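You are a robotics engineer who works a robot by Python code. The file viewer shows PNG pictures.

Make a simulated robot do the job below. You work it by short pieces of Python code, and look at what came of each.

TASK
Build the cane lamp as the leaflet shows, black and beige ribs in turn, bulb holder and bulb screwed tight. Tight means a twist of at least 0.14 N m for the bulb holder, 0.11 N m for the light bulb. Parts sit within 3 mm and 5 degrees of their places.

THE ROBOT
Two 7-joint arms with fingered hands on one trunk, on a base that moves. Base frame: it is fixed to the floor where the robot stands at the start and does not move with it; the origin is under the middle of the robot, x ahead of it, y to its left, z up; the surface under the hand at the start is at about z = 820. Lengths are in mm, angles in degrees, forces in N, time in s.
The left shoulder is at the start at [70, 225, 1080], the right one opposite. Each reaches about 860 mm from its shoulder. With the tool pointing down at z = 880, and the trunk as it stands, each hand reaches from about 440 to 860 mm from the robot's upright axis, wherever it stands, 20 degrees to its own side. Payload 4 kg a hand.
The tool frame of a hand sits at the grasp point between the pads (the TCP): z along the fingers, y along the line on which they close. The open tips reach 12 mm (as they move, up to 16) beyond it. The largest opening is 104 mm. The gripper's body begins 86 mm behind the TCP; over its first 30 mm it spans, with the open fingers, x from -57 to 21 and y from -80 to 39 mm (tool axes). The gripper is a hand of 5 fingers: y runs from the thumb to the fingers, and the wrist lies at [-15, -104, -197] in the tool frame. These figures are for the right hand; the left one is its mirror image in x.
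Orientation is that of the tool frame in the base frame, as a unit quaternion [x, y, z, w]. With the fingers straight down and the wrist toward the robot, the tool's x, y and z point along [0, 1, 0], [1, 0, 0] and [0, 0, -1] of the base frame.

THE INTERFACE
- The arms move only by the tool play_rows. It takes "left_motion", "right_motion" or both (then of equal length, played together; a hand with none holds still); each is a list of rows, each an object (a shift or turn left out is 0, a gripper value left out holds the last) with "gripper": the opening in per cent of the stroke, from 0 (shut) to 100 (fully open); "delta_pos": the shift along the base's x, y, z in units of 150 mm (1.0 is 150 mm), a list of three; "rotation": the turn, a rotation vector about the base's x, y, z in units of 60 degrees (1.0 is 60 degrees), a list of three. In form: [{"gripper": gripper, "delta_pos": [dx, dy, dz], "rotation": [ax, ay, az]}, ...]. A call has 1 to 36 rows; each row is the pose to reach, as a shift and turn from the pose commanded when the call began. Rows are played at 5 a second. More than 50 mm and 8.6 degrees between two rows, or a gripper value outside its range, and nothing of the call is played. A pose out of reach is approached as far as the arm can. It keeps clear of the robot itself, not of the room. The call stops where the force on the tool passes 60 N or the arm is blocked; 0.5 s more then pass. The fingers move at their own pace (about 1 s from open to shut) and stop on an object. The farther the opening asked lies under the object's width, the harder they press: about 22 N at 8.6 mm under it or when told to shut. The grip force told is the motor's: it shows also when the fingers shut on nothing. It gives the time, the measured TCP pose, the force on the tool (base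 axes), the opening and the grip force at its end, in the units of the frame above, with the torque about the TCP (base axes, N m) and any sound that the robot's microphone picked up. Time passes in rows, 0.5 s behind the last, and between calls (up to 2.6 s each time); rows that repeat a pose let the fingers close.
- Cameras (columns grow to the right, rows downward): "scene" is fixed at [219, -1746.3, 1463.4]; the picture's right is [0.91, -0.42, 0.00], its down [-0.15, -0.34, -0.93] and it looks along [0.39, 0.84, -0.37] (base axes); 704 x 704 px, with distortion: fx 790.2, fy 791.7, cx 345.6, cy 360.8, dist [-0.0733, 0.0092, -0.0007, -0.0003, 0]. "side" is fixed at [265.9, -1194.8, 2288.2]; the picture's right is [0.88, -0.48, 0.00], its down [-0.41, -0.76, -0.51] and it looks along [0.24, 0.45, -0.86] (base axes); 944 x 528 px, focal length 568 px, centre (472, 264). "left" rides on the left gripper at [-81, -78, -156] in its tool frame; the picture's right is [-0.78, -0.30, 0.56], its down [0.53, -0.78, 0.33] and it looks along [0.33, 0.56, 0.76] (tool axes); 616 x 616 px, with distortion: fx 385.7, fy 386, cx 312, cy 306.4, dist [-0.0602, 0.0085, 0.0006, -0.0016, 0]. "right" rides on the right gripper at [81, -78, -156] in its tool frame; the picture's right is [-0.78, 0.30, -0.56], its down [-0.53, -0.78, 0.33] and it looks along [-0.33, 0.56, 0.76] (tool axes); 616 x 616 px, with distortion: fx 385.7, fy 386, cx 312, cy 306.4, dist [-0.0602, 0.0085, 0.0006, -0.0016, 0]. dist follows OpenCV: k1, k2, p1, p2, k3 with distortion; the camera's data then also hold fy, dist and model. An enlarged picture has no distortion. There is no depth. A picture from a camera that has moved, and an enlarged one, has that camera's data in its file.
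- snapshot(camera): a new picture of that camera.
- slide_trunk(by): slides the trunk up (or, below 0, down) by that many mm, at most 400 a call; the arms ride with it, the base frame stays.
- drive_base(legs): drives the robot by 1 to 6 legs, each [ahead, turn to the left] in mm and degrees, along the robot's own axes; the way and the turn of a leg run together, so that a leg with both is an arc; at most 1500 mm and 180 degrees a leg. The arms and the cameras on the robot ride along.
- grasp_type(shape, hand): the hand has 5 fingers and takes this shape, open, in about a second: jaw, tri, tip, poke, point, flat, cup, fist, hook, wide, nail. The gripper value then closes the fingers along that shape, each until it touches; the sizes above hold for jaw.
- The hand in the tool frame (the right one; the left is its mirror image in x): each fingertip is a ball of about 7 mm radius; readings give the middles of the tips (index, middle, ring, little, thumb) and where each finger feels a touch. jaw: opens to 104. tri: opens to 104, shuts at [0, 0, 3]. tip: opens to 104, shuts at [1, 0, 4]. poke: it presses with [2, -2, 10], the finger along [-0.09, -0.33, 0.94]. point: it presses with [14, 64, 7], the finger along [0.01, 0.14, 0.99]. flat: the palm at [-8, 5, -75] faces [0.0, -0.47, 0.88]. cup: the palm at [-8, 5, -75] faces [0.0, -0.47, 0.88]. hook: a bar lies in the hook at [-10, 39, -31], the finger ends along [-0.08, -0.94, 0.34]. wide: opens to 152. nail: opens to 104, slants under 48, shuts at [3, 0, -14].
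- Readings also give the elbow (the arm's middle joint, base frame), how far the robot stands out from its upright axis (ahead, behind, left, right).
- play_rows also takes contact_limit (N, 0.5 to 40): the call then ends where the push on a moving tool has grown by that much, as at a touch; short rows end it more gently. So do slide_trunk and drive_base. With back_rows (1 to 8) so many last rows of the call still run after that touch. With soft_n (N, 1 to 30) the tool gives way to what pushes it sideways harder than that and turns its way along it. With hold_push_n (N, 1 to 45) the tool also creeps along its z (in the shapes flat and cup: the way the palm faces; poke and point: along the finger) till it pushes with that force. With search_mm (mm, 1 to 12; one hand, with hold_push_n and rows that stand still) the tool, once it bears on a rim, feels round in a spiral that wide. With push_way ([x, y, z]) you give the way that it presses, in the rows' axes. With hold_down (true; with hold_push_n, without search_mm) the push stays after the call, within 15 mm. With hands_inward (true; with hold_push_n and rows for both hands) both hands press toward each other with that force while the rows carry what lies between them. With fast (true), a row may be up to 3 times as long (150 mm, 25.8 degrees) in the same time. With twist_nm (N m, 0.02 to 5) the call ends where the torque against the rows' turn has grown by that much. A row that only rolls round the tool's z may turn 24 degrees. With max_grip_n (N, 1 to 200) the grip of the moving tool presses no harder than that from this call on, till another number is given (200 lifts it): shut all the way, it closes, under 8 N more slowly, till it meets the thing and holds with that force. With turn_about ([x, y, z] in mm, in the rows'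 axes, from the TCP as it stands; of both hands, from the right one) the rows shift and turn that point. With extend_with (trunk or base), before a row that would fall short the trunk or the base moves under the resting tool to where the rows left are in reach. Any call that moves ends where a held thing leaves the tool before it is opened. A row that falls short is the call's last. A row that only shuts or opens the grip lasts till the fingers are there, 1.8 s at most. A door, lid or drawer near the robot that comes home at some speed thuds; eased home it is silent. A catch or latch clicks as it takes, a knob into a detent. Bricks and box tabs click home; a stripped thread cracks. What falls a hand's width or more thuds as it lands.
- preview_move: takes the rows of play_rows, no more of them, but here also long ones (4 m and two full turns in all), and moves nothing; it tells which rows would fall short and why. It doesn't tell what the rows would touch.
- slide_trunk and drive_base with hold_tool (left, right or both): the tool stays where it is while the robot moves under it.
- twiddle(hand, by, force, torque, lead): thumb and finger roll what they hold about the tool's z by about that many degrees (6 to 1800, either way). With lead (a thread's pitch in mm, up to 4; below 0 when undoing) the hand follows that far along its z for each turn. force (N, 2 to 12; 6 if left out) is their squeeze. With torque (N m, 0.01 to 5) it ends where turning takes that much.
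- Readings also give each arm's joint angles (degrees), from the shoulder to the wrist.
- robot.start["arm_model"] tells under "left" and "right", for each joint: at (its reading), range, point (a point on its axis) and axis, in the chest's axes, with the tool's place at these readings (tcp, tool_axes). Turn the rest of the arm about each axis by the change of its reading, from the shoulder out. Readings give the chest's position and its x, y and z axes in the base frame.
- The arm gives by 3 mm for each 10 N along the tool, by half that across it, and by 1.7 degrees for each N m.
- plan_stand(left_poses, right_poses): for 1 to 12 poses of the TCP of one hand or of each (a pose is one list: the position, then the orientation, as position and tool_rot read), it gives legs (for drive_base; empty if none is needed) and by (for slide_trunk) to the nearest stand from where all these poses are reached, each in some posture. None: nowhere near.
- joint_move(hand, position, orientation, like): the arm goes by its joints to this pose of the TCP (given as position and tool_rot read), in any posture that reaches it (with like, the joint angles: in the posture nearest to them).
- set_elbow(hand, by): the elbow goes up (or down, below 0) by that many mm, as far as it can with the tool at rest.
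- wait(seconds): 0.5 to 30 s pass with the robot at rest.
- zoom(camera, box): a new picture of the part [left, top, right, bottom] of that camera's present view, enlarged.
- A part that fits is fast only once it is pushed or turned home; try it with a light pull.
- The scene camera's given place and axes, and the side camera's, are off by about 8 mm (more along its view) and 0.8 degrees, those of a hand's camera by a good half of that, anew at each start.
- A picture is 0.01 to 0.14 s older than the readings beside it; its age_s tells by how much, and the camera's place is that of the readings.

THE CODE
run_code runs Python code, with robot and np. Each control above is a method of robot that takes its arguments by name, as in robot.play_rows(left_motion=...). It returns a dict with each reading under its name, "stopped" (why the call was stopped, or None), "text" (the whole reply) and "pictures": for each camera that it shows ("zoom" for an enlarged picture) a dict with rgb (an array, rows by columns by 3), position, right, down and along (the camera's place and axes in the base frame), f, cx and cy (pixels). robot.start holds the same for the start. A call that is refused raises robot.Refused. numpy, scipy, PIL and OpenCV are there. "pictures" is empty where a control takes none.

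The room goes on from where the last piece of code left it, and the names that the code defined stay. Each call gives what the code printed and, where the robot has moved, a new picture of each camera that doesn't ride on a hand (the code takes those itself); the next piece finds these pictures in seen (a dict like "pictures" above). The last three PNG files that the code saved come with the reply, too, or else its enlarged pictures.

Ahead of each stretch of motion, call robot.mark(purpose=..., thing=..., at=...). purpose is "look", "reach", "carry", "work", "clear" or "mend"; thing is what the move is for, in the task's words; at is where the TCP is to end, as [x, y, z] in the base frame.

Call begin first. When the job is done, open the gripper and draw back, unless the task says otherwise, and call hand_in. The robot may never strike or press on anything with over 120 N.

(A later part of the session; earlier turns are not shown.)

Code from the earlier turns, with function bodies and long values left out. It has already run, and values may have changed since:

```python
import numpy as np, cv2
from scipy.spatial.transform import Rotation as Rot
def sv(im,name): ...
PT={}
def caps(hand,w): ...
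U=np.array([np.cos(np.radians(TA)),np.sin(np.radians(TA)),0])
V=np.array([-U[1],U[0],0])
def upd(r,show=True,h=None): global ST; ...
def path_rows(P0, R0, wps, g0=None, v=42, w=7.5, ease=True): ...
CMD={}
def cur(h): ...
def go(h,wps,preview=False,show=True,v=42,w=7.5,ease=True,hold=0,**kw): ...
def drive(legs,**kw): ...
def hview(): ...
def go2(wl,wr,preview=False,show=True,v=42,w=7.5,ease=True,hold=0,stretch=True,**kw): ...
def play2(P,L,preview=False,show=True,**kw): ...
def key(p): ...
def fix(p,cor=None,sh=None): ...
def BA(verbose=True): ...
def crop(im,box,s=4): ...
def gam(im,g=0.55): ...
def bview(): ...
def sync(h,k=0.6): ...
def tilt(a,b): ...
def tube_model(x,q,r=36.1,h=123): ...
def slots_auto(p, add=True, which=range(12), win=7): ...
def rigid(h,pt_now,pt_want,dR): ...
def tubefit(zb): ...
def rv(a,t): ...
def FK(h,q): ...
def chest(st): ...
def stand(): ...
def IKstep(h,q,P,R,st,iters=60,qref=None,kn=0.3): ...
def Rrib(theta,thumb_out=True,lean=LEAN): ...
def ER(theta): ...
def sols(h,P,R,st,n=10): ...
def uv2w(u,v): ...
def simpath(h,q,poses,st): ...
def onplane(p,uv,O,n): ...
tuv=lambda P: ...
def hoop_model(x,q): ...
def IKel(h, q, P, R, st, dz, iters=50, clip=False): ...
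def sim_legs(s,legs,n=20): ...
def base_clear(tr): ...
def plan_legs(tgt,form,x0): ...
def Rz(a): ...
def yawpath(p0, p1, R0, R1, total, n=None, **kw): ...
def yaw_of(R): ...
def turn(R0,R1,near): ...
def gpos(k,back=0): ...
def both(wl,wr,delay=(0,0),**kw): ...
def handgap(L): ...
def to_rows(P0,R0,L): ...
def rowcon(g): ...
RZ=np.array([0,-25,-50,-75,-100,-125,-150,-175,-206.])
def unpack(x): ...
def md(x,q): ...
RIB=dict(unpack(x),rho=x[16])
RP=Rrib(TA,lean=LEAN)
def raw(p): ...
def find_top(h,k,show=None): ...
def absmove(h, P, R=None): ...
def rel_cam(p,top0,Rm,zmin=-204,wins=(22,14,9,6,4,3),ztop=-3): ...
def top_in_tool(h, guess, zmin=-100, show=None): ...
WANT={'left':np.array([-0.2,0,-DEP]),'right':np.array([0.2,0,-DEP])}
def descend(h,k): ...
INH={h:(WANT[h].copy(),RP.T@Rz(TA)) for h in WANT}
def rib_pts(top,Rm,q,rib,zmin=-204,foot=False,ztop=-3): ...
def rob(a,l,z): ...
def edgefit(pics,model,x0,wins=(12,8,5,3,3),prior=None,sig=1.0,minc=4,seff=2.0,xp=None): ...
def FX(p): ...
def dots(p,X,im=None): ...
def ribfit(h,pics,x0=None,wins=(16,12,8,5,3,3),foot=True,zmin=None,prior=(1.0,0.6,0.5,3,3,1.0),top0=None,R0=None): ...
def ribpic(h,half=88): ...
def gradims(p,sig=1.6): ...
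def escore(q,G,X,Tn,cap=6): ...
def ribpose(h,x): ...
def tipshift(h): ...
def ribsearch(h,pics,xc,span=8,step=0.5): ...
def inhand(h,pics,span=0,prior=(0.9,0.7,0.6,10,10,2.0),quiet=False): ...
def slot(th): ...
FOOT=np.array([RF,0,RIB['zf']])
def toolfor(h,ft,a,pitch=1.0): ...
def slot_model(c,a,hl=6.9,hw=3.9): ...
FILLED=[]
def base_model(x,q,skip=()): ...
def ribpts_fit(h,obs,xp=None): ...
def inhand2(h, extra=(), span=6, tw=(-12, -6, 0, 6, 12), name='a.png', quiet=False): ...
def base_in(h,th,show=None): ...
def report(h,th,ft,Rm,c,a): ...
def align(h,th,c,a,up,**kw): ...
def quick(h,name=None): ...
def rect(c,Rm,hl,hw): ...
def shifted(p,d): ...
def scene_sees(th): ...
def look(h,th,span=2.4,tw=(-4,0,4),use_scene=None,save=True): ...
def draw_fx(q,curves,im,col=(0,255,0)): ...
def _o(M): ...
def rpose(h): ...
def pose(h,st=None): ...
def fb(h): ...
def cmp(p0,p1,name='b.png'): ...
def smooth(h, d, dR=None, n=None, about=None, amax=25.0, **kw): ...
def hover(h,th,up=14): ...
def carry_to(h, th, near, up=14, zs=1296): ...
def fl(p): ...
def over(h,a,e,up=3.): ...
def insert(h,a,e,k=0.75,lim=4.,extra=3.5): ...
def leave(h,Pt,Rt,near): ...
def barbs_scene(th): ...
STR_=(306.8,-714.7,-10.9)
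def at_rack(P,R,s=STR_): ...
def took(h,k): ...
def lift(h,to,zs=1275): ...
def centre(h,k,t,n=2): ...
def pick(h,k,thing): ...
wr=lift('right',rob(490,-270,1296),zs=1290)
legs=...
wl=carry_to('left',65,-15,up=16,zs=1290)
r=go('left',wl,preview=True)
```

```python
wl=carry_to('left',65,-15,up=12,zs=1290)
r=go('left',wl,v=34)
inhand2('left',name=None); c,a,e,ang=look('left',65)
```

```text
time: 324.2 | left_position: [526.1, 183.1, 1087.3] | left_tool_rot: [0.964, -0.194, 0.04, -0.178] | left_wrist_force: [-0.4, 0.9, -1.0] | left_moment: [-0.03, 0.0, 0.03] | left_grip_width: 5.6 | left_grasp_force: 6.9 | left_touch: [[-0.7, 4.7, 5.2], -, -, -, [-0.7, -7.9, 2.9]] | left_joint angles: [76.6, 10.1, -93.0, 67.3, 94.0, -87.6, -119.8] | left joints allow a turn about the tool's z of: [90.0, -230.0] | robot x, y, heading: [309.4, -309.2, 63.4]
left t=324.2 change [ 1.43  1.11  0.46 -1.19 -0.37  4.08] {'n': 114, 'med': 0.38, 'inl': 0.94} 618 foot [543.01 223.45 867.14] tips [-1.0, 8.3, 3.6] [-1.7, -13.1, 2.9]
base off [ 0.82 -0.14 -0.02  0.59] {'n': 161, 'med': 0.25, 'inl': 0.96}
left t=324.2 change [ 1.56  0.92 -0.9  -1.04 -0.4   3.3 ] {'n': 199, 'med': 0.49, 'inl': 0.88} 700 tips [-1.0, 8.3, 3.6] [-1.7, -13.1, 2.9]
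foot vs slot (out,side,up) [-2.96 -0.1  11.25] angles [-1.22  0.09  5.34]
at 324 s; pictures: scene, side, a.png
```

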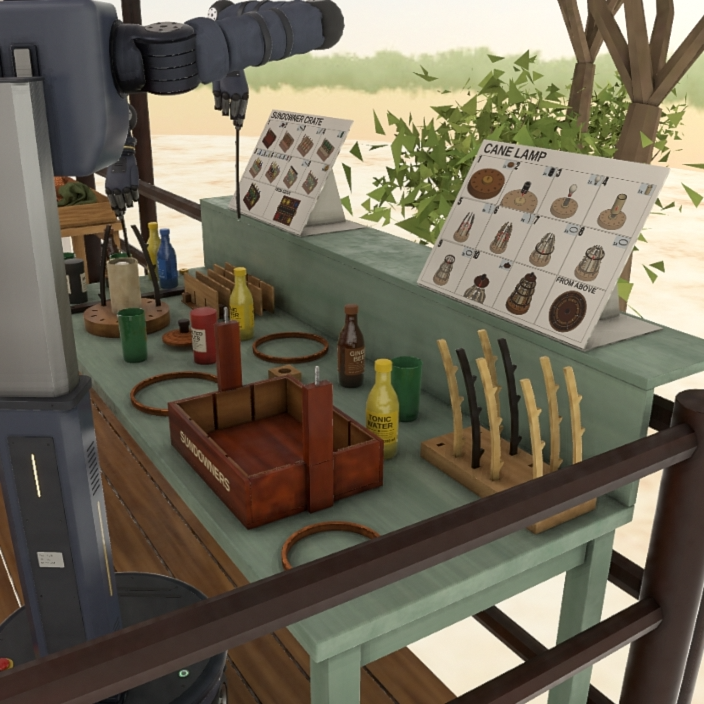

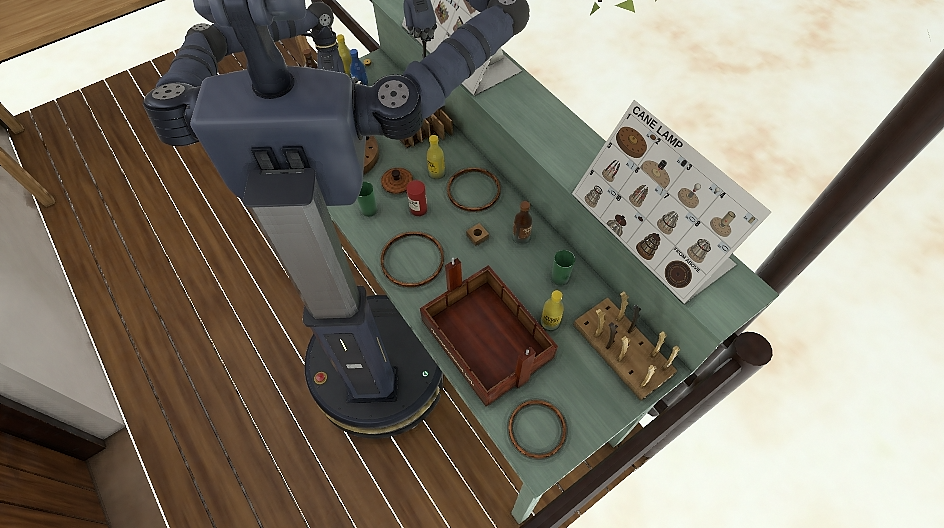

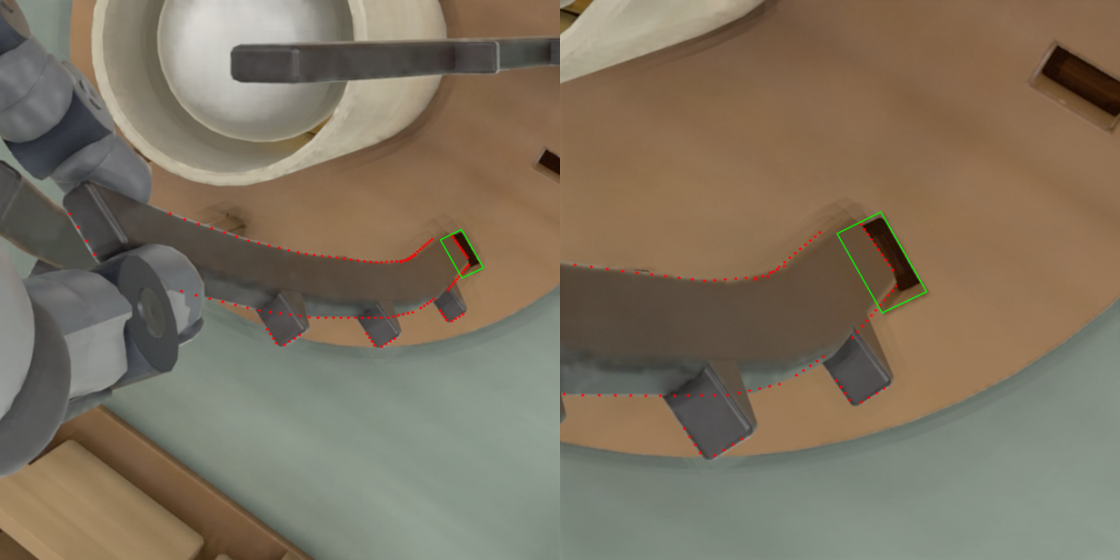

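```python
def over(h,a,e,ang,up=2.5,k=0.9,out=-0.4):
    d=Rz(a)@np.array([k*(out-e[0]),-k*e[1],min(1.5,up-e[2])]); P,R=pose(h); ft=R@(INH[h][0]+INH[h][1]@FOOT)
    tw=-ang[2]*0.8 if abs(ang[2])>2.5 else 0
    return smooth(h,d,dR=Rz(tw) if tw else None,about=ft)
over('left',a,e,ang)
c,a,e,ang=look('left',65)
```

```text
base off [-0.6  -1.48 -0.11  0.12] {'n': 151, 'med': 0.25, 'inl': 0.98}
left t=326.0 change [ 1.68  0.58 -0.77 -0.5  -0.43  1.29] {'n': 194, 'med': 0.56, 'inl': 0.77} 631 tips [-1.0, 8.3, 3.6] [-0.7, -13.1, 3.3]
foot vs slot (out,side,up) [1.2  1.18 3.45] angles [-0.6   0.33 -0.82]
at 326 s; pictures: scene, side, a.png
```

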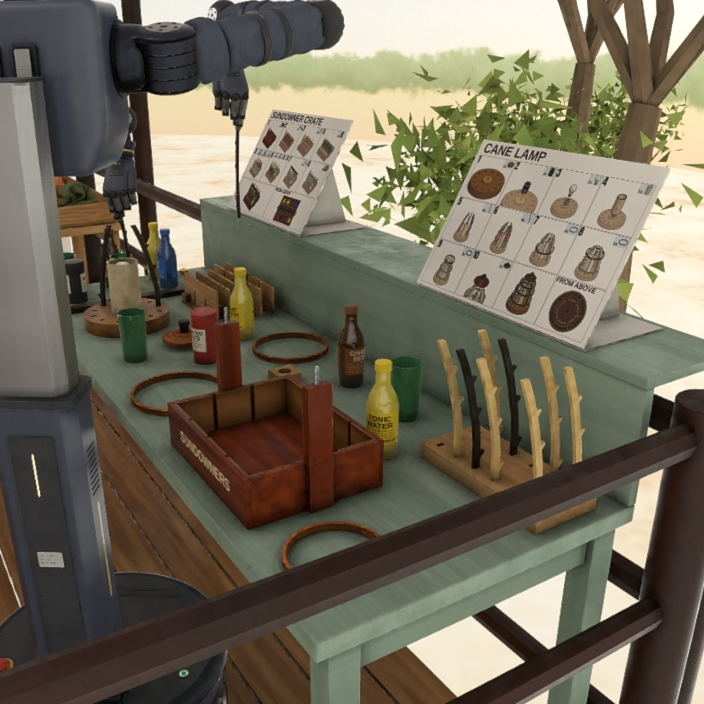

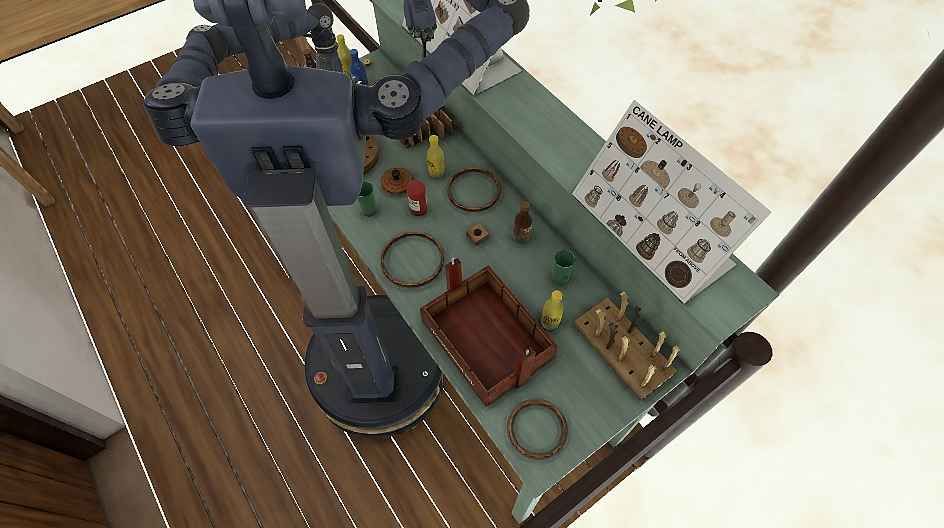

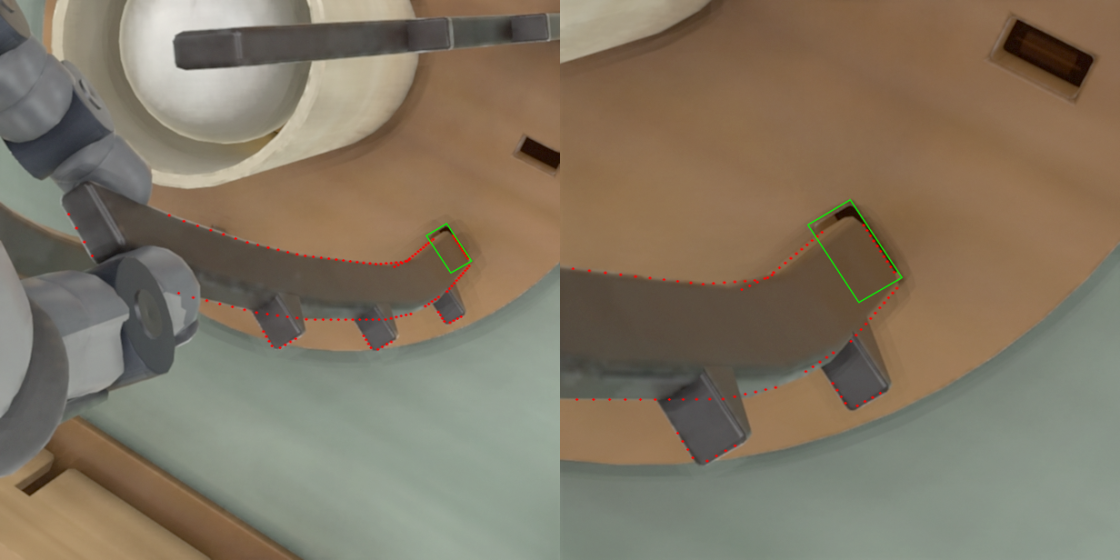

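```python
def seat(h,th,st,maxit=4):
    c,a,e,ang=st
    for i in range(maxit):
        ok=abs(e[1])<0.85 and -1.7<e[0]<0.8 and abs(ang[2])<5 and e[2]<4.6
        if ok:
            d=Rz(a)@np.array([0.6*(-0.4-e[0]),-0.6*e[1],-(max(e[2],0)+5)])
            r=smooth(h,d,n=6,contact_limit=3); c,a,e,ang=look(h,th)
            if e[2]<-1.2 and abs(e[0])<1.6 and abs(e[1])<1.6 and not r['stopped']:
                z0=pose(h)[0][2]; want=19.5+e[2]
                r=smooth(h,[0,0,-(want+2.5)],n=7,contact_limit=4); print('down',round(z0-pose(h)[0][2],1),'of',round(want,1),r[h+'_wrist_force'])
                return look(h,th)
            print('NOT IN'); return c,a,e,ang
        over(h,a,e,ang,up=2.0,k=0.75 if np.hypot(e[0],e[1])<3 else 0.92); c,a,e,ang=look(h,th)
    print('NOT CENTRED'); return c,a,e,ang
c,a,e,ang=seat('left',65,(c,a,e,ang))
```

```text
base off [-0.56  0.12 -0.07 -0.22] {'n': 154, 'med': 0.26, 'inl': 0.94}
left t=327.0 change [ 1.55  0.29 -0.88  0.42 -0.64 -1.16] {'n': 191, 'med': 0.51, 'inl': 0.82} 617 tips [-1.0, 8.3, 3.6] [0.2, -13.1, 2.9]
foot vs slot (out,side,up) [0.23 1.24 2.38] angles [ 0.31 -0.07 -3.27]
base off [ 0.26  0.39  0.12 -0.26] {'n': 158, 'med': 0.25, 'inl': 0.96}
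left t=328.1 change [ 1.39  0.01 -1.44  0.7  -0.74 -0.79] {'n': 193, 'med': 0.57, 'inl': 0.85} 638 tips [-1.0, 8.3, 3.6] [0.2, -13.1, 2.9]
foot vs slot (out,side,up) [0.22 1.67 1.7 ] angles [ 0.64 -0.12 -1.  ]
base off [ 0.23 -0.39 -0.04  0.05] {'n': 160, 'med': 0.26, 'inl': 0.96}
left t=328.8 change [ 1.45 -0.12 -1.76  0.39 -0.7  -1.02] {'n': 194, 'med': 0.5, 'inl': 0.89} 654 tips [-1.0, 8.3, 3.6] [0.2, -13.1, 2.9]
foot vs slot (out,side,up) [-0.71 -0.69  0.81] angles [ 0.34 -0.04 -0.97]
base off [-0.46  0.02 -0.02 -0.19] {'n': 161, 'med': 0.25, 'inl': 0.94}
left t=330.2 change [ 1.61 -0.24 -2.06  0.97 -0.9  -1.71] {'n': 192, 'med': 0.48, 'inl': 0.88} 687 tips [-1.0, 8.3, 3.6] [0.2, -13.1, 2.9]
foot vs slot (out,side,up) [ 0.68  0.43 -4.55] angles [ 0.86 -0.22 -1.65]
down 16.5 of 15.0 [0.9, -0.1, 0.4]
base off [-0.53 -0.64 -0.04  0.43] {'n': 151, 'med': 0.25, 'inl': 0.96}
left t=331.9 change [ 1.23  0.19 -0.77 -0.65 -1.04  2.05] {'n': 196, 'med': 0.64, 'inl': 0.83} 666 tips [-1.0, 8.3, 3.6] [0.2, -13.1, 2.9]
foot vs slot (out,side,up) [  0.66  -2.7  -20.22] angles [-0.75 -0.44  2.08]
at 332 s; pictures: scene, side, a.png
```

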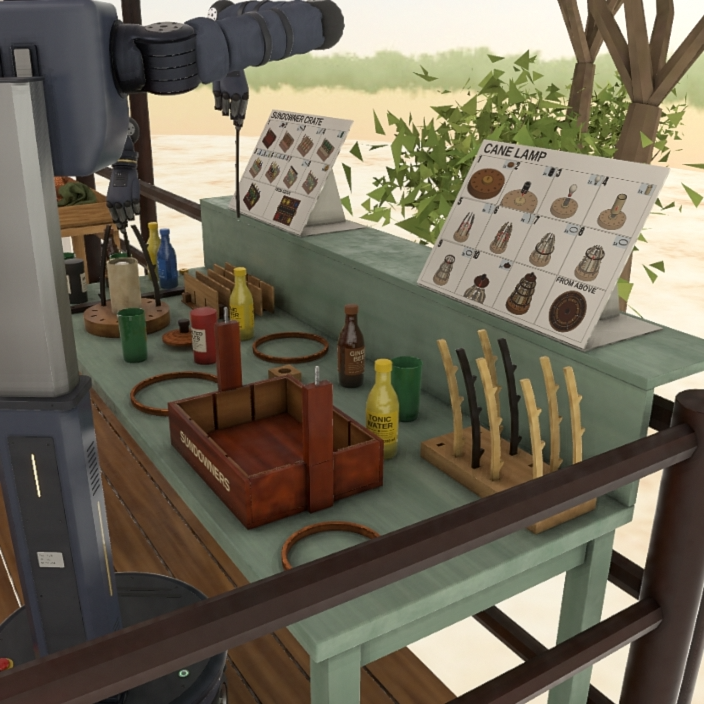

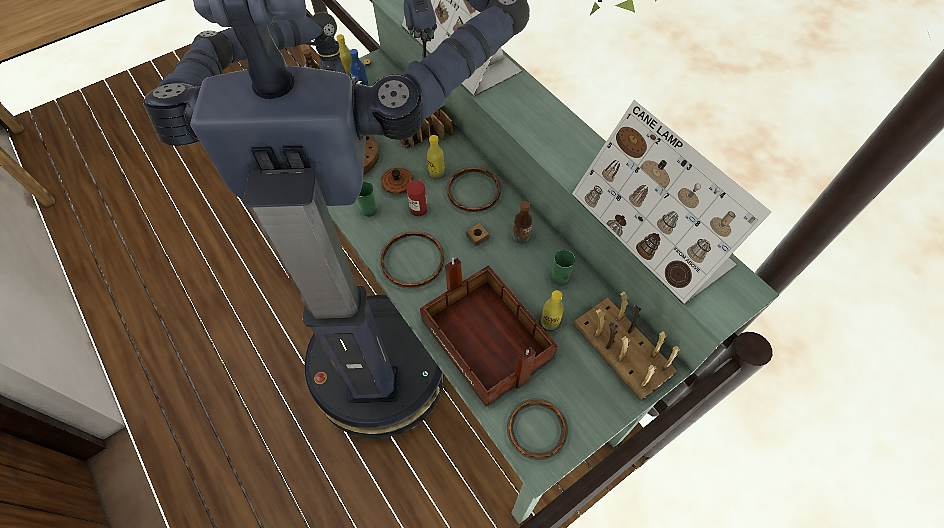

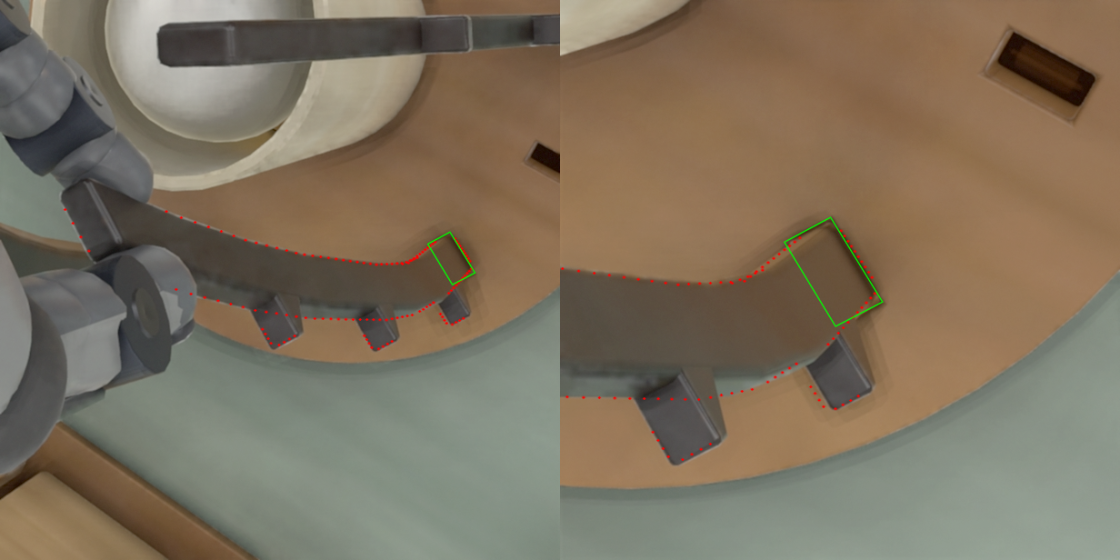

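```python
print({k:(v if np.size(v)<8 else np.shape(v)) for k,v in RIB.items()})
```

```text
{'r': (9,), 'a': np.float64(6.262468678356257), 'b': np.float64(3.1653871326471332), 'rho': np.float64(0.8664415537055807), 'bz': array([ -48.4 , -102.98, -177.54]), 'bo': array([33.34, 48.12, 59.57]), 'bb': 3.0, 'zf': -226.3}
at 332 s; pictures: none, as the robot has not moved
```

```python
from scipy.spatial import cKDTree
def rib_local():
    zs=np.linspace(-3,-223,56); rz=np.r_[RZ,-240][::-1]; rr=np.r_[RIB['r'],47.2][::-1]; x=np.interp(zs,rz,rr)
    X=np.vstack([np.c_[x+o,0*zs,zs] for o in(-3.1,0,3.1)]+[np.c_[RIB['bo']-3,[0]*3,RIB['bz']-3]]); return X
RLOC=rib_local()
def standing(th):
    c,a=slot(th); Rm=Rz(a)@tilt(0,0.4); return c+[0,0,-19.5]+(RLOC-FOOT)@Rm.T
def clear_rows(h,L,carry=False,w=14,skip=()):
    S_=[standing(t) for t in FILLED if t not in skip]
    if not S_: return None
    tr=cKDTree(np.vstack(S_)); A,ra=caps(h,w); m1=m2=1e9
    for p,R_,_ in L:
        m1=min(m1,(tr.query(p+A@R_.T)[0]-ra-3.2).min())
        if carry: m2=min(m2,tr.query(p+(INH[h][0]+RLOC@INH[h][1].T)@R_.T)[0].min()-6.4)
    return round(m1,1),round(m2,1)
FILLED.append(65)
Rpk=Rrib(stand()[2]+18.1,lean=22.5)
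wl=leave('left',rob(470,330,1170),Rpk,15); wr=carry_to('right',185,104,up=12,zs=1296)
P,L=both(wl,wr,delay=(0,2)); print(handgap(L),clear_rows('left',L['left'],w=22),clear_rows('left',L['left'],w=22,skip=(65,)),clear_rows('right',L['right'],True))
r=play2(P,L,preview=True)
```

```text
142 (np.float64(3.7), 1000000000.0) (np.float64(15.3), 1000000000.0) (np.float64(26.4), np.float64(33.4))
23 rows; every row is in reach
left fingertips at the last pose, as now bent (base frame): [[222.0, 252.0, 1166.0], [230.0, 236.0, 1228.0], [245.0, 233.0, 1234.0], [257.0, 231.0, 1241.0], [226.0, 271.0, 1175.0]]
right fingertips at the last pose, as now bent (base frame): [[479.0, 150.0, 1080.0], [492.0, 142.0, 1143.0], [494.0, 124.0, 1151.0], [496.0, 113.0, 1156.0], [459.0, 148.0, 1090.0]]
at 332 s; pictures: scene, side
```

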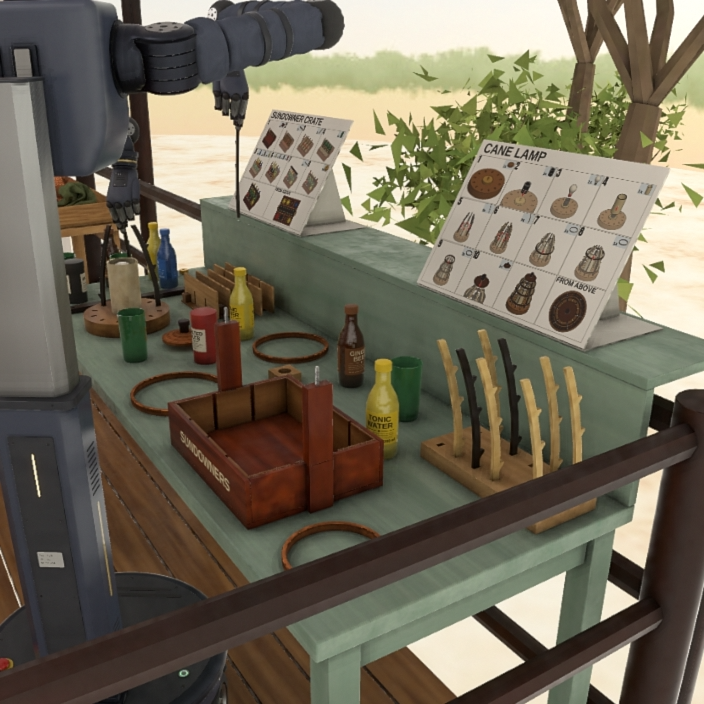

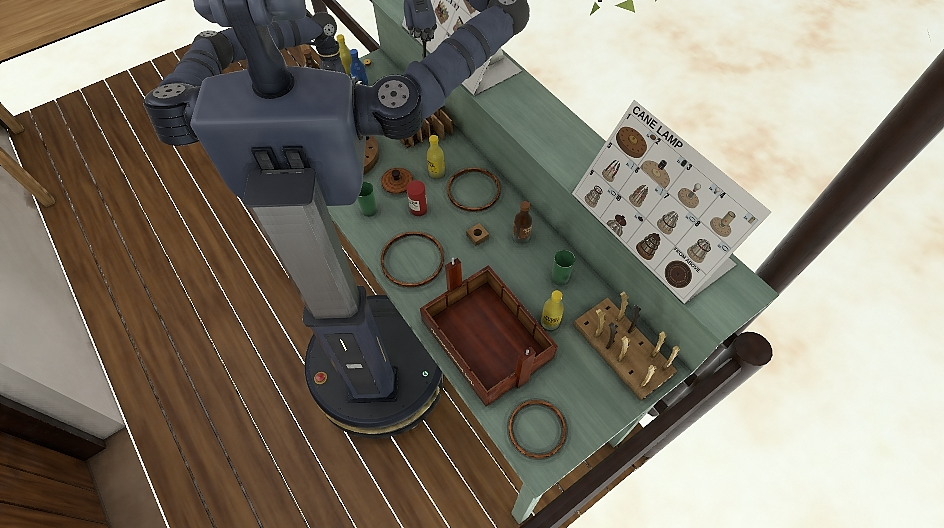

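```python
def release(h,thing,at,g=24):
    robot.mark(purpose='clear',thing=thing,at=fl(at))
    r=robot.play_rows(**{h+'_motion':[{'gripper':g}]}); upd(r,False); print('opened',r[h+'_grip_width'],r[h+'_wrist_force'],r[h+'_position'],r[h+'_fingertips'][0],r[h+'_fingertips'][4])
release('left','black rib',wl[-1]['p'],25)
robot.mark(purpose='carry',thing='black rib',at=fl(wr[-1]['p']))
P,L=both(wl,wr,delay=(0,2)); r=play2(P,L)
inhand2('right',name=None); c,a,e,ang=look('right',185)
```

```text
opened 24.3 [0.2, -0.8, -0.4] [526.7, 186.0, 1052.5] [0.2, 20.3, 5.1] [-0.2, -21.1, 3.1]
time: 339.4 | left_position: [221.8, 256.7, 1171.2] | left_tool_rot: [0.978, -0.071, 0.014, -0.195] | left_wrist_force: [0.2, -0.3, -0.1] | left_moment: [0.01, 0.02, 0.0] | left_grip_width: 24.3 | left_grasp_force: 0.1 | left_joint angles: [82.1, 61.6, -88.9, 101.4, 97.4, -92.6, -122.4] | right_position: [471.7, 147.1, 1088.6] | right_tool_rot: [0.669, 0.715, -0.152, -0.136] | right_wrist_force: [0.6, 0.1, -0.3] | right_moment: [-0.03, 0.0, 0.0] | right_grip_width: 11.1 | right_grasp_force: 7.2 | right_touch: [[1.7, 6.7, 2.8], -, -, -, [0.1, -6.1, 2.6]] | right_joint angles: [84.8, 2.8, -107.9, 83.4, -101.4, 82.4, -36.4] | left joints allow a turn about the tool's z of: [100.0, -110.0] | right joints allow a turn about the tool's z of: [260.0, -190.0] | robot x, y, heading: [309.4, -309.2, 63.4]
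right t=339.4 change [ 0.72 -0.9   0.01 -0.42 -0.74  2.46] {'n': 114, 'med': 0.5, 'inl': 0.86} 597 foot [422.46 145.44 870.67] tips [0.6, 9.7, 4.4] [0.0, -10.9, 2.6]
base off [-0.23  0.18 -0.06 -0.94] {'n': 128, 'med': 0.25, 'inl': 0.9}
right t=339.4 change [ 0.96 -0.45 -1.3  -0.54 -0.61  2.8 ] {'n': 262, 'med': 0.54, 'inl': 0.82} 911 tips [0.6, 9.7, 4.4] [0.0, -10.9, 2.6]
foot vs slot (out,side,up) [ 6.67  1.15 16.25] angles [-0.37 -2.2   1.64]
at 339 s; pictures: scene, side, a.png
```

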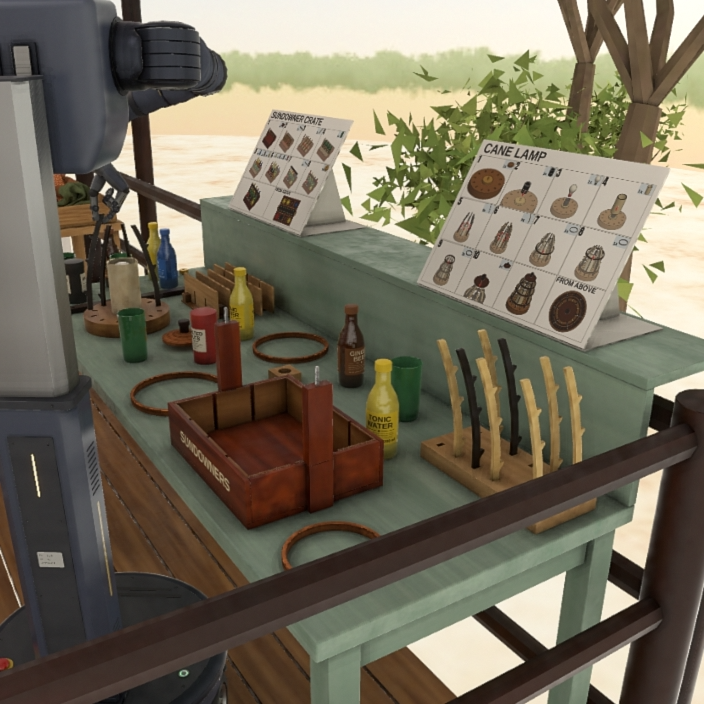

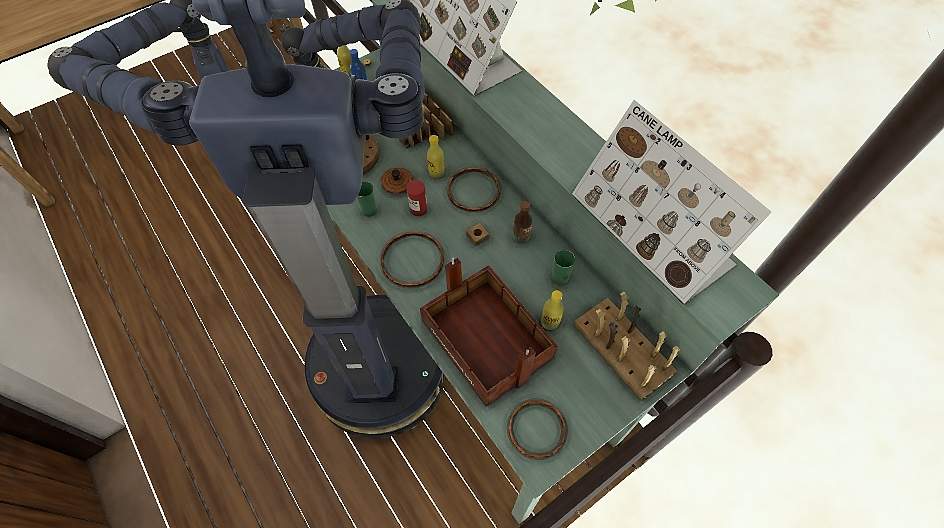

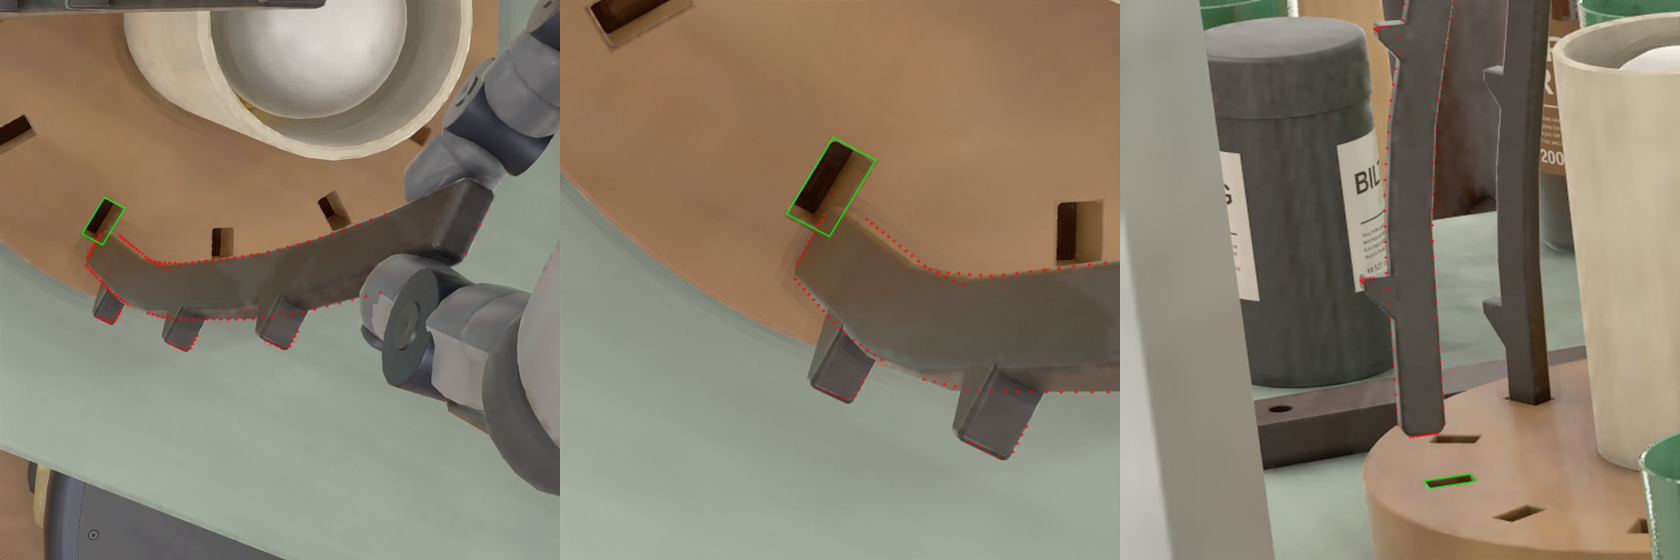

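```python
def over(h,a,e,ang,up=2.5,k=0.9,out=-0.4):
    d=Rz(a)@np.array([k*(out-e[0]),-k*e[1],min(1.5,up-e[2])]); P,R=pose(h); ft=R@(INH[h][0]+INH[h][1]@FOOT)
    far=e[2]>6
    rv_=np.array([-ang[0]*0.8 if far and abs(ang[0])>1.8 else 0,-(ang[1]+0.4)*0.8 if far and abs(ang[1]+0.4)>1.1 else 0,-ang[2]*0.7 if abs(ang[2])>(2.5 if far else 4) else 0])
    return smooth(h,d,dR=Rot.from_rotvec(np.radians(Rz(a)@rv_)).as_matrix() if rv_.any() else None,about=ft)
c,a,e,ang=seat('right',185,(c,a,e,ang),maxit=5)
```

```text
base off [ 0.56  0.14 -0.05 -0.8 ] {'n': 123, 'med': 0.27, 'inl': 0.87}
right t=341.5 change [ 0.94 -0.35 -1.51 -0.54 -0.64  2.64] {'n': 277, 'med': 0.7, 'inl': 0.76} 909 tips [0.6, 9.7, 4.4] [0.0, -10.9, 2.6]
foot vs slot (out,side,up) [0.83 0.44 2.38] angles [ 0.03 -0.63  1.45]
base off [-0.58 -0.24 -0.08 -1.14] {'n': 119, 'med': 0.28, 'inl': 0.88}
right t=342.4 change [ 0.98 -0.33 -1.57 -0.52 -0.71  2.71] {'n': 271, 'med': 0.56, 'inl': 0.83} 955 tips [0.6, 9.7, 4.4] [0.0, -10.9, 2.6]
foot vs slot (out,side,up) [-0.15  0.74  2.15] angles [ 0.   -0.72  1.56]
base off [ 0.04  1.46 -0.09 -0.82] {'n': 113, 'med': 0.27, 'inl': 0.83}
right t=343.9 change [ 0.94 -1.12  0.4  -0.5  -0.87  2.85] {'n': 274, 'med': 0.54, 'inl': 0.85} 978 tips [0.6, 9.7, 4.4] [0.0, -10.9, 2.6]
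foot vs slot (out,side,up) [-0.22 -0.42 -2.34] angles [-0.   -0.84  1.67]
STOPPED stopped in row 7 (right hand): the force on the tool changed by as much as was asked; the commanded pose now lies on the row's line, as far along as the tool got
down 16.5 of 17.2 [-0.2, 0.7, -1.1]
base off [-0.49  0.95  0.02 -0.68] {'n': 104, 'med': 0.28, 'inl': 0.86}
right t=345.9 change [ 0.95 -1.08  1.29  1.29 -0.95 -1.65] {'n': 260, 'med': 0.72, 'inl': 0.82} 899 tips [1.8, 9.2, 4.0] [0.1, -12.1, 2.5]
foot vs slot (out,side,up) [  0.59   2.4  -17.97] angles [ 1.77 -0.98 -2.89]
at 346 s; pictures: scene, side, a.png
```

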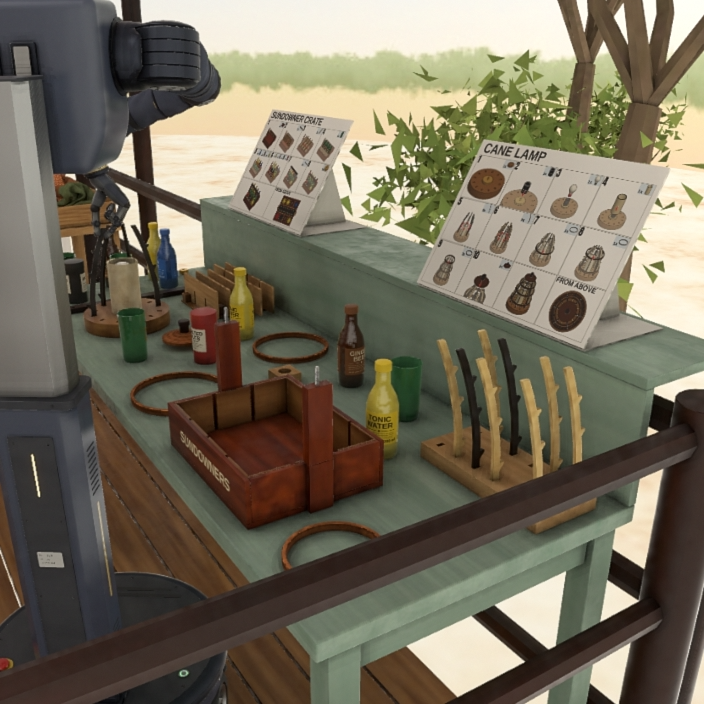

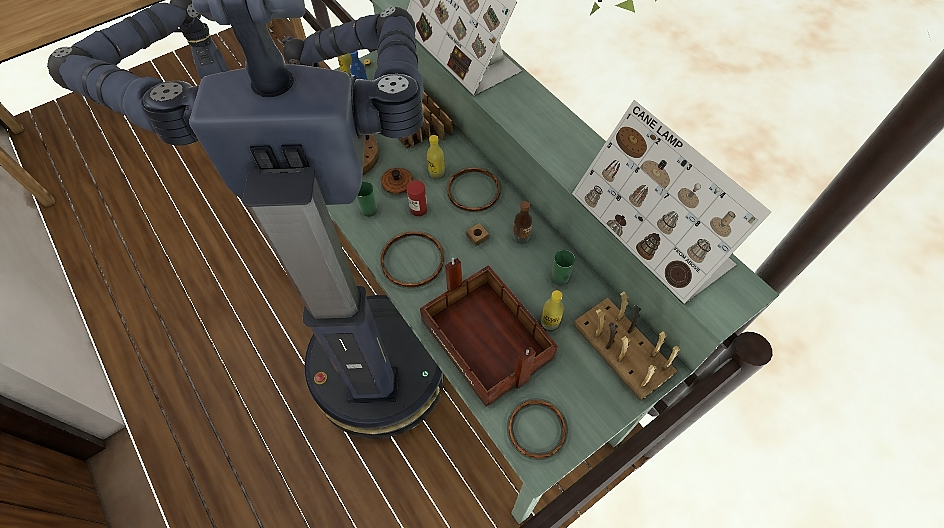

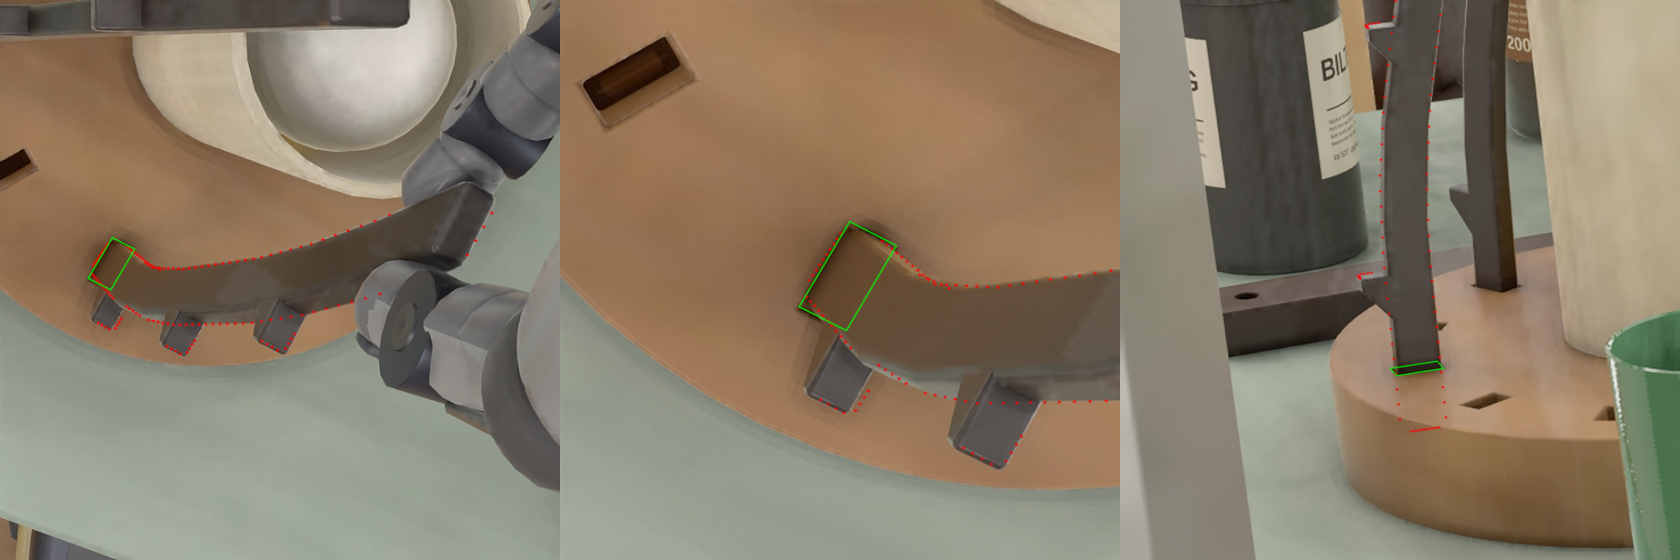

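```python
FILLED.append(185)
V3=np.array([V[0],V[1],0])
def prep(kl,kr,near_r,near_l=0,gap=250,last='right'):
    dv=(PT[kl]-PT[kr])@V3
    Plt,Rlt=at_rack(gpos(kl,70),RP); Prt,Rrt=at_rack(gpos(kr,70)-max(0,gap-dv)*V3-(0 if dv>=gap else 25)*np.array([U[0],U[1],0]),RP)
    wr=leave('right',Prt,Rrt,near_r); P0,R0=cur('left'); wl=yawpath(P0,Plt,R0,Rlt,turn(R0,Rlt,near_l))
    nr=len(path_rows(*cur('right'),wr)); nl=len(path_rows(*cur('left'),wl))
    P,L=both(wl,wr,delay=(max(4,nr-nl+1),0)); print('gap',handgap(L),clear_rows('left',L['left'],w=25),clear_rows('right',L['right'],w=25,skip=FILLED[-1:])); return P,L
P,L=prep('F2','B2',-104); r=play2(P,L,preview=True)
if 'every row' in r['text']:
    release('right','black rib',L['right'][-1][0],24); r=play2(P,L)
    sv(np.hstack([barbs_scene(185),barbs_scene(65)]),'a.png')
```

```text
gap 136 (np.float64(48.2), 1000000000.0) (np.float64(12.2), 1000000000.0)
18 rows; every row is in reach
left fingertips at the last pose, as now bent (base frame): [[573.0, 105.0, 1100.0], [582.0, 106.0, 1158.0], [598.0, 103.0, 1166.0], [609.0, 100.0, 1173.0], [578.0, 141.0, 1118.0]]
right fingertips at the last pose, as now bent (base frame): [[833.0, 132.0, 1104.0], [822.0, 120.0, 1165.0], [804.0, 123.0, 1173.0], [793.0, 122.0, 1177.0], [835.0, 152.0, 1112.0]]
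opened 25.2 [0.3, 0.4, 0.5] [472.4, 150.0, 1052.1] [-0.1, 19.4, 4.8] [-0.1, -19.2, 3.1]
time: 352.7 | left_position: [575.9, 121.6, 1112.9] | left_tool_rot: [0.978, -0.071, 0.014, -0.195] | left_wrist_force: [-0.2, 0.1, 0.6] | left_moment: [0.0, 0.0, -0.04] | left_grip_width: 24.3 | left_grasp_force: 0.0 | left_joint angles: [76.6, 3.1, -90.7, 69.8, 92.4, -85.4, -96.1] | right_position: [834.9, 137.0, 1109.8] | right_tool_rot: [0.978, -0.072, 0.016, -0.196] | right_wrist_force: [-0.5, -0.9, -0.5] | right_moment: [-0.03, -0.03, -0.03] | right_grip_width: 25.2 | right_grasp_force: 0.1 | right_joint angles: [83.4, 28.3, -100.6, 54.2, -84.8, 89.6, 7.9] | left joints allow a turn about the tool's z of: [100.0, -200.0] | right joints allow a turn about the tool's z of: [150.0, -130.0] | robot x, y, heading: [309.4, -309.2, 63.4]
185 rise, tilts, shift [-0.32  0.26  0.93 -0.18] {'n': 114, 'med': 0.39, 'inl': 0.85}
65 rise, tilts, shift [ 0.07  0.26  0.29 -0.06] {'n': 68, 'med': 0.28, 'inl': 0.94}
at 353 s; pictures: scene, side, a.png
```

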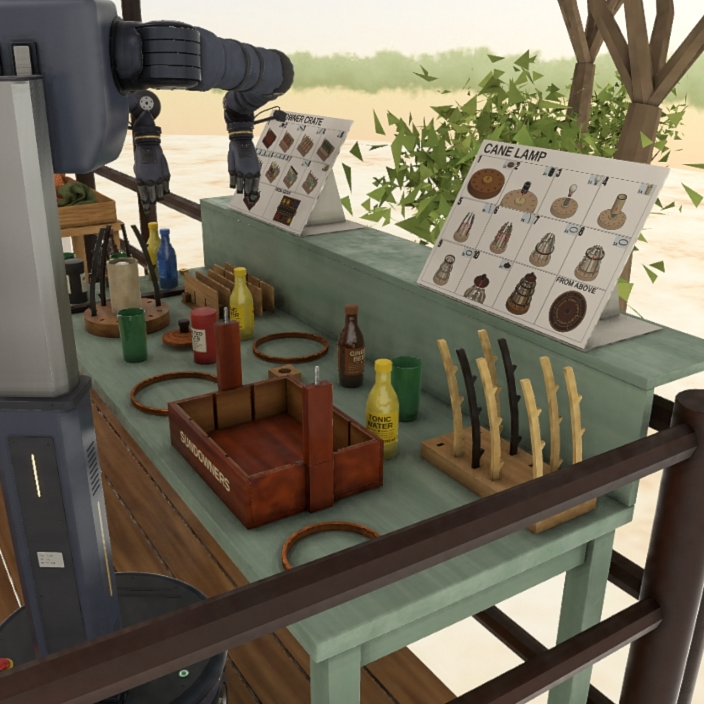

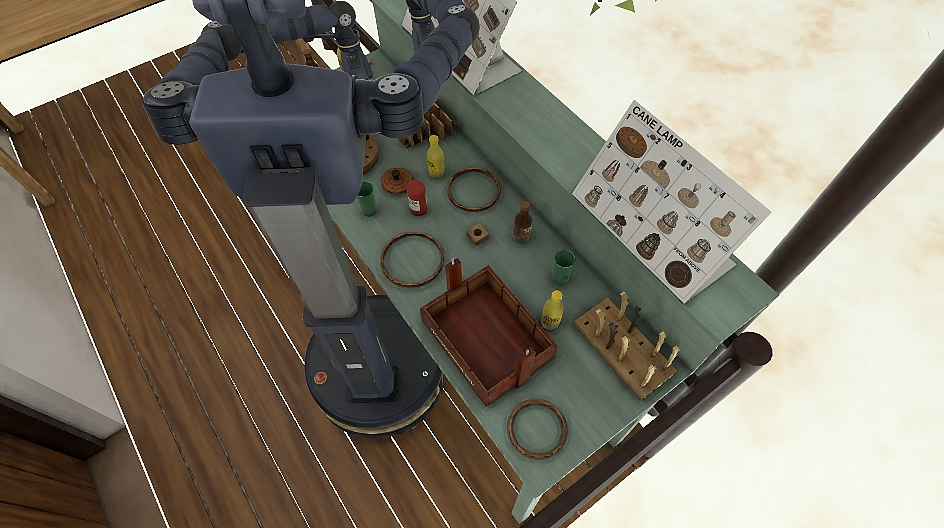

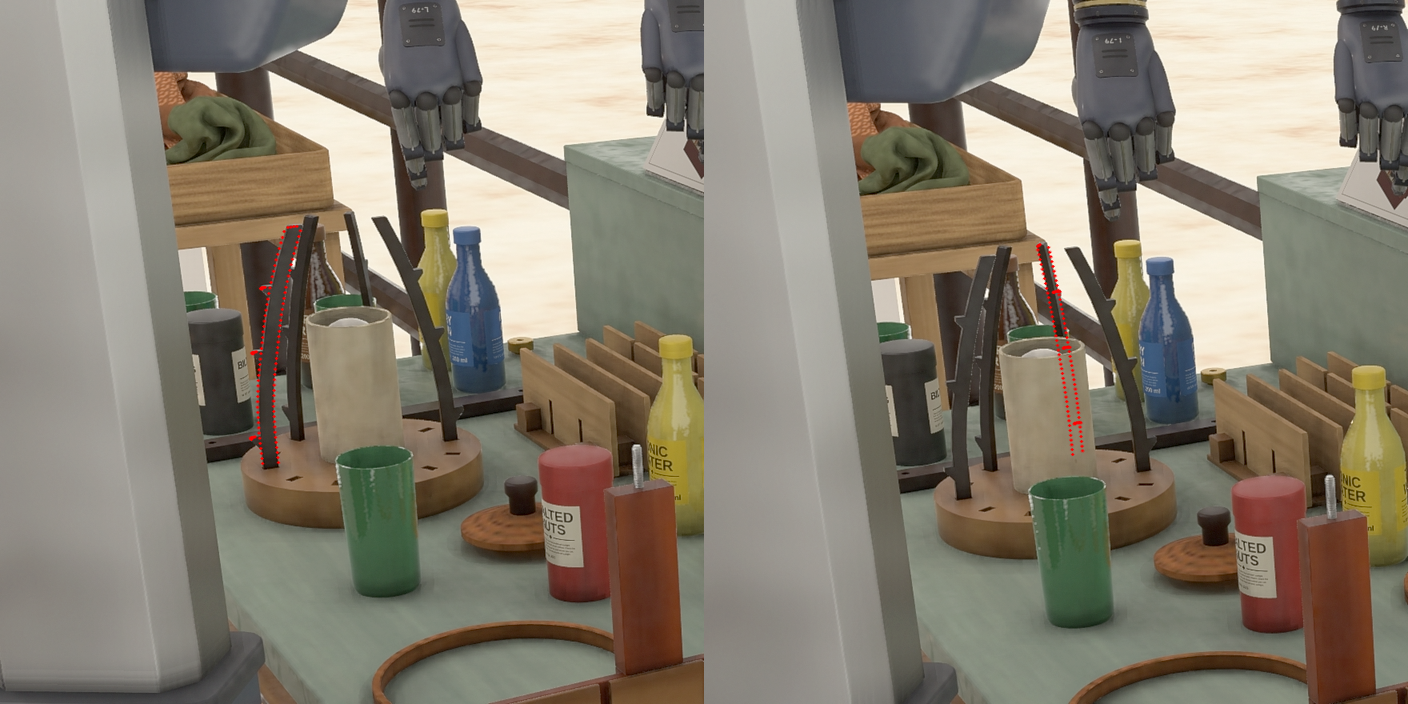

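```python
def to_rack(k,thing):
    legs=plan_legs((*STR_,1440),lambda x,d:[[x[1],x[0]],[60,d-x[0]]],[44,-450])
    assert min(base_clear(sim_legs(stand(),legs)))>40
    robot.mark(purpose='reach',thing=thing,at=fl(gpos(k))); r=robot.drive_base(legs=legs); CMD.clear(); upd(r,False); print(r['stopped'],stand()); return r
r=to_rack('F2','black rib')
print(pose('left')[0]-gpos('F2',70))
if not r['stopped'] and np.linalg.norm(pose('left')[0]-gpos('F2',70))<14: ok=pick('left','F2','black rib')
```

```text
[[-455.2, 43.9], [60.0, -118.2]] err [ 0. -0.] clear (59, 64)
None (312.1, -715.1, -8.0, 1448.0)
[ 6.85 26.18  1.89]
at 360 s; pictures: scene, side
```

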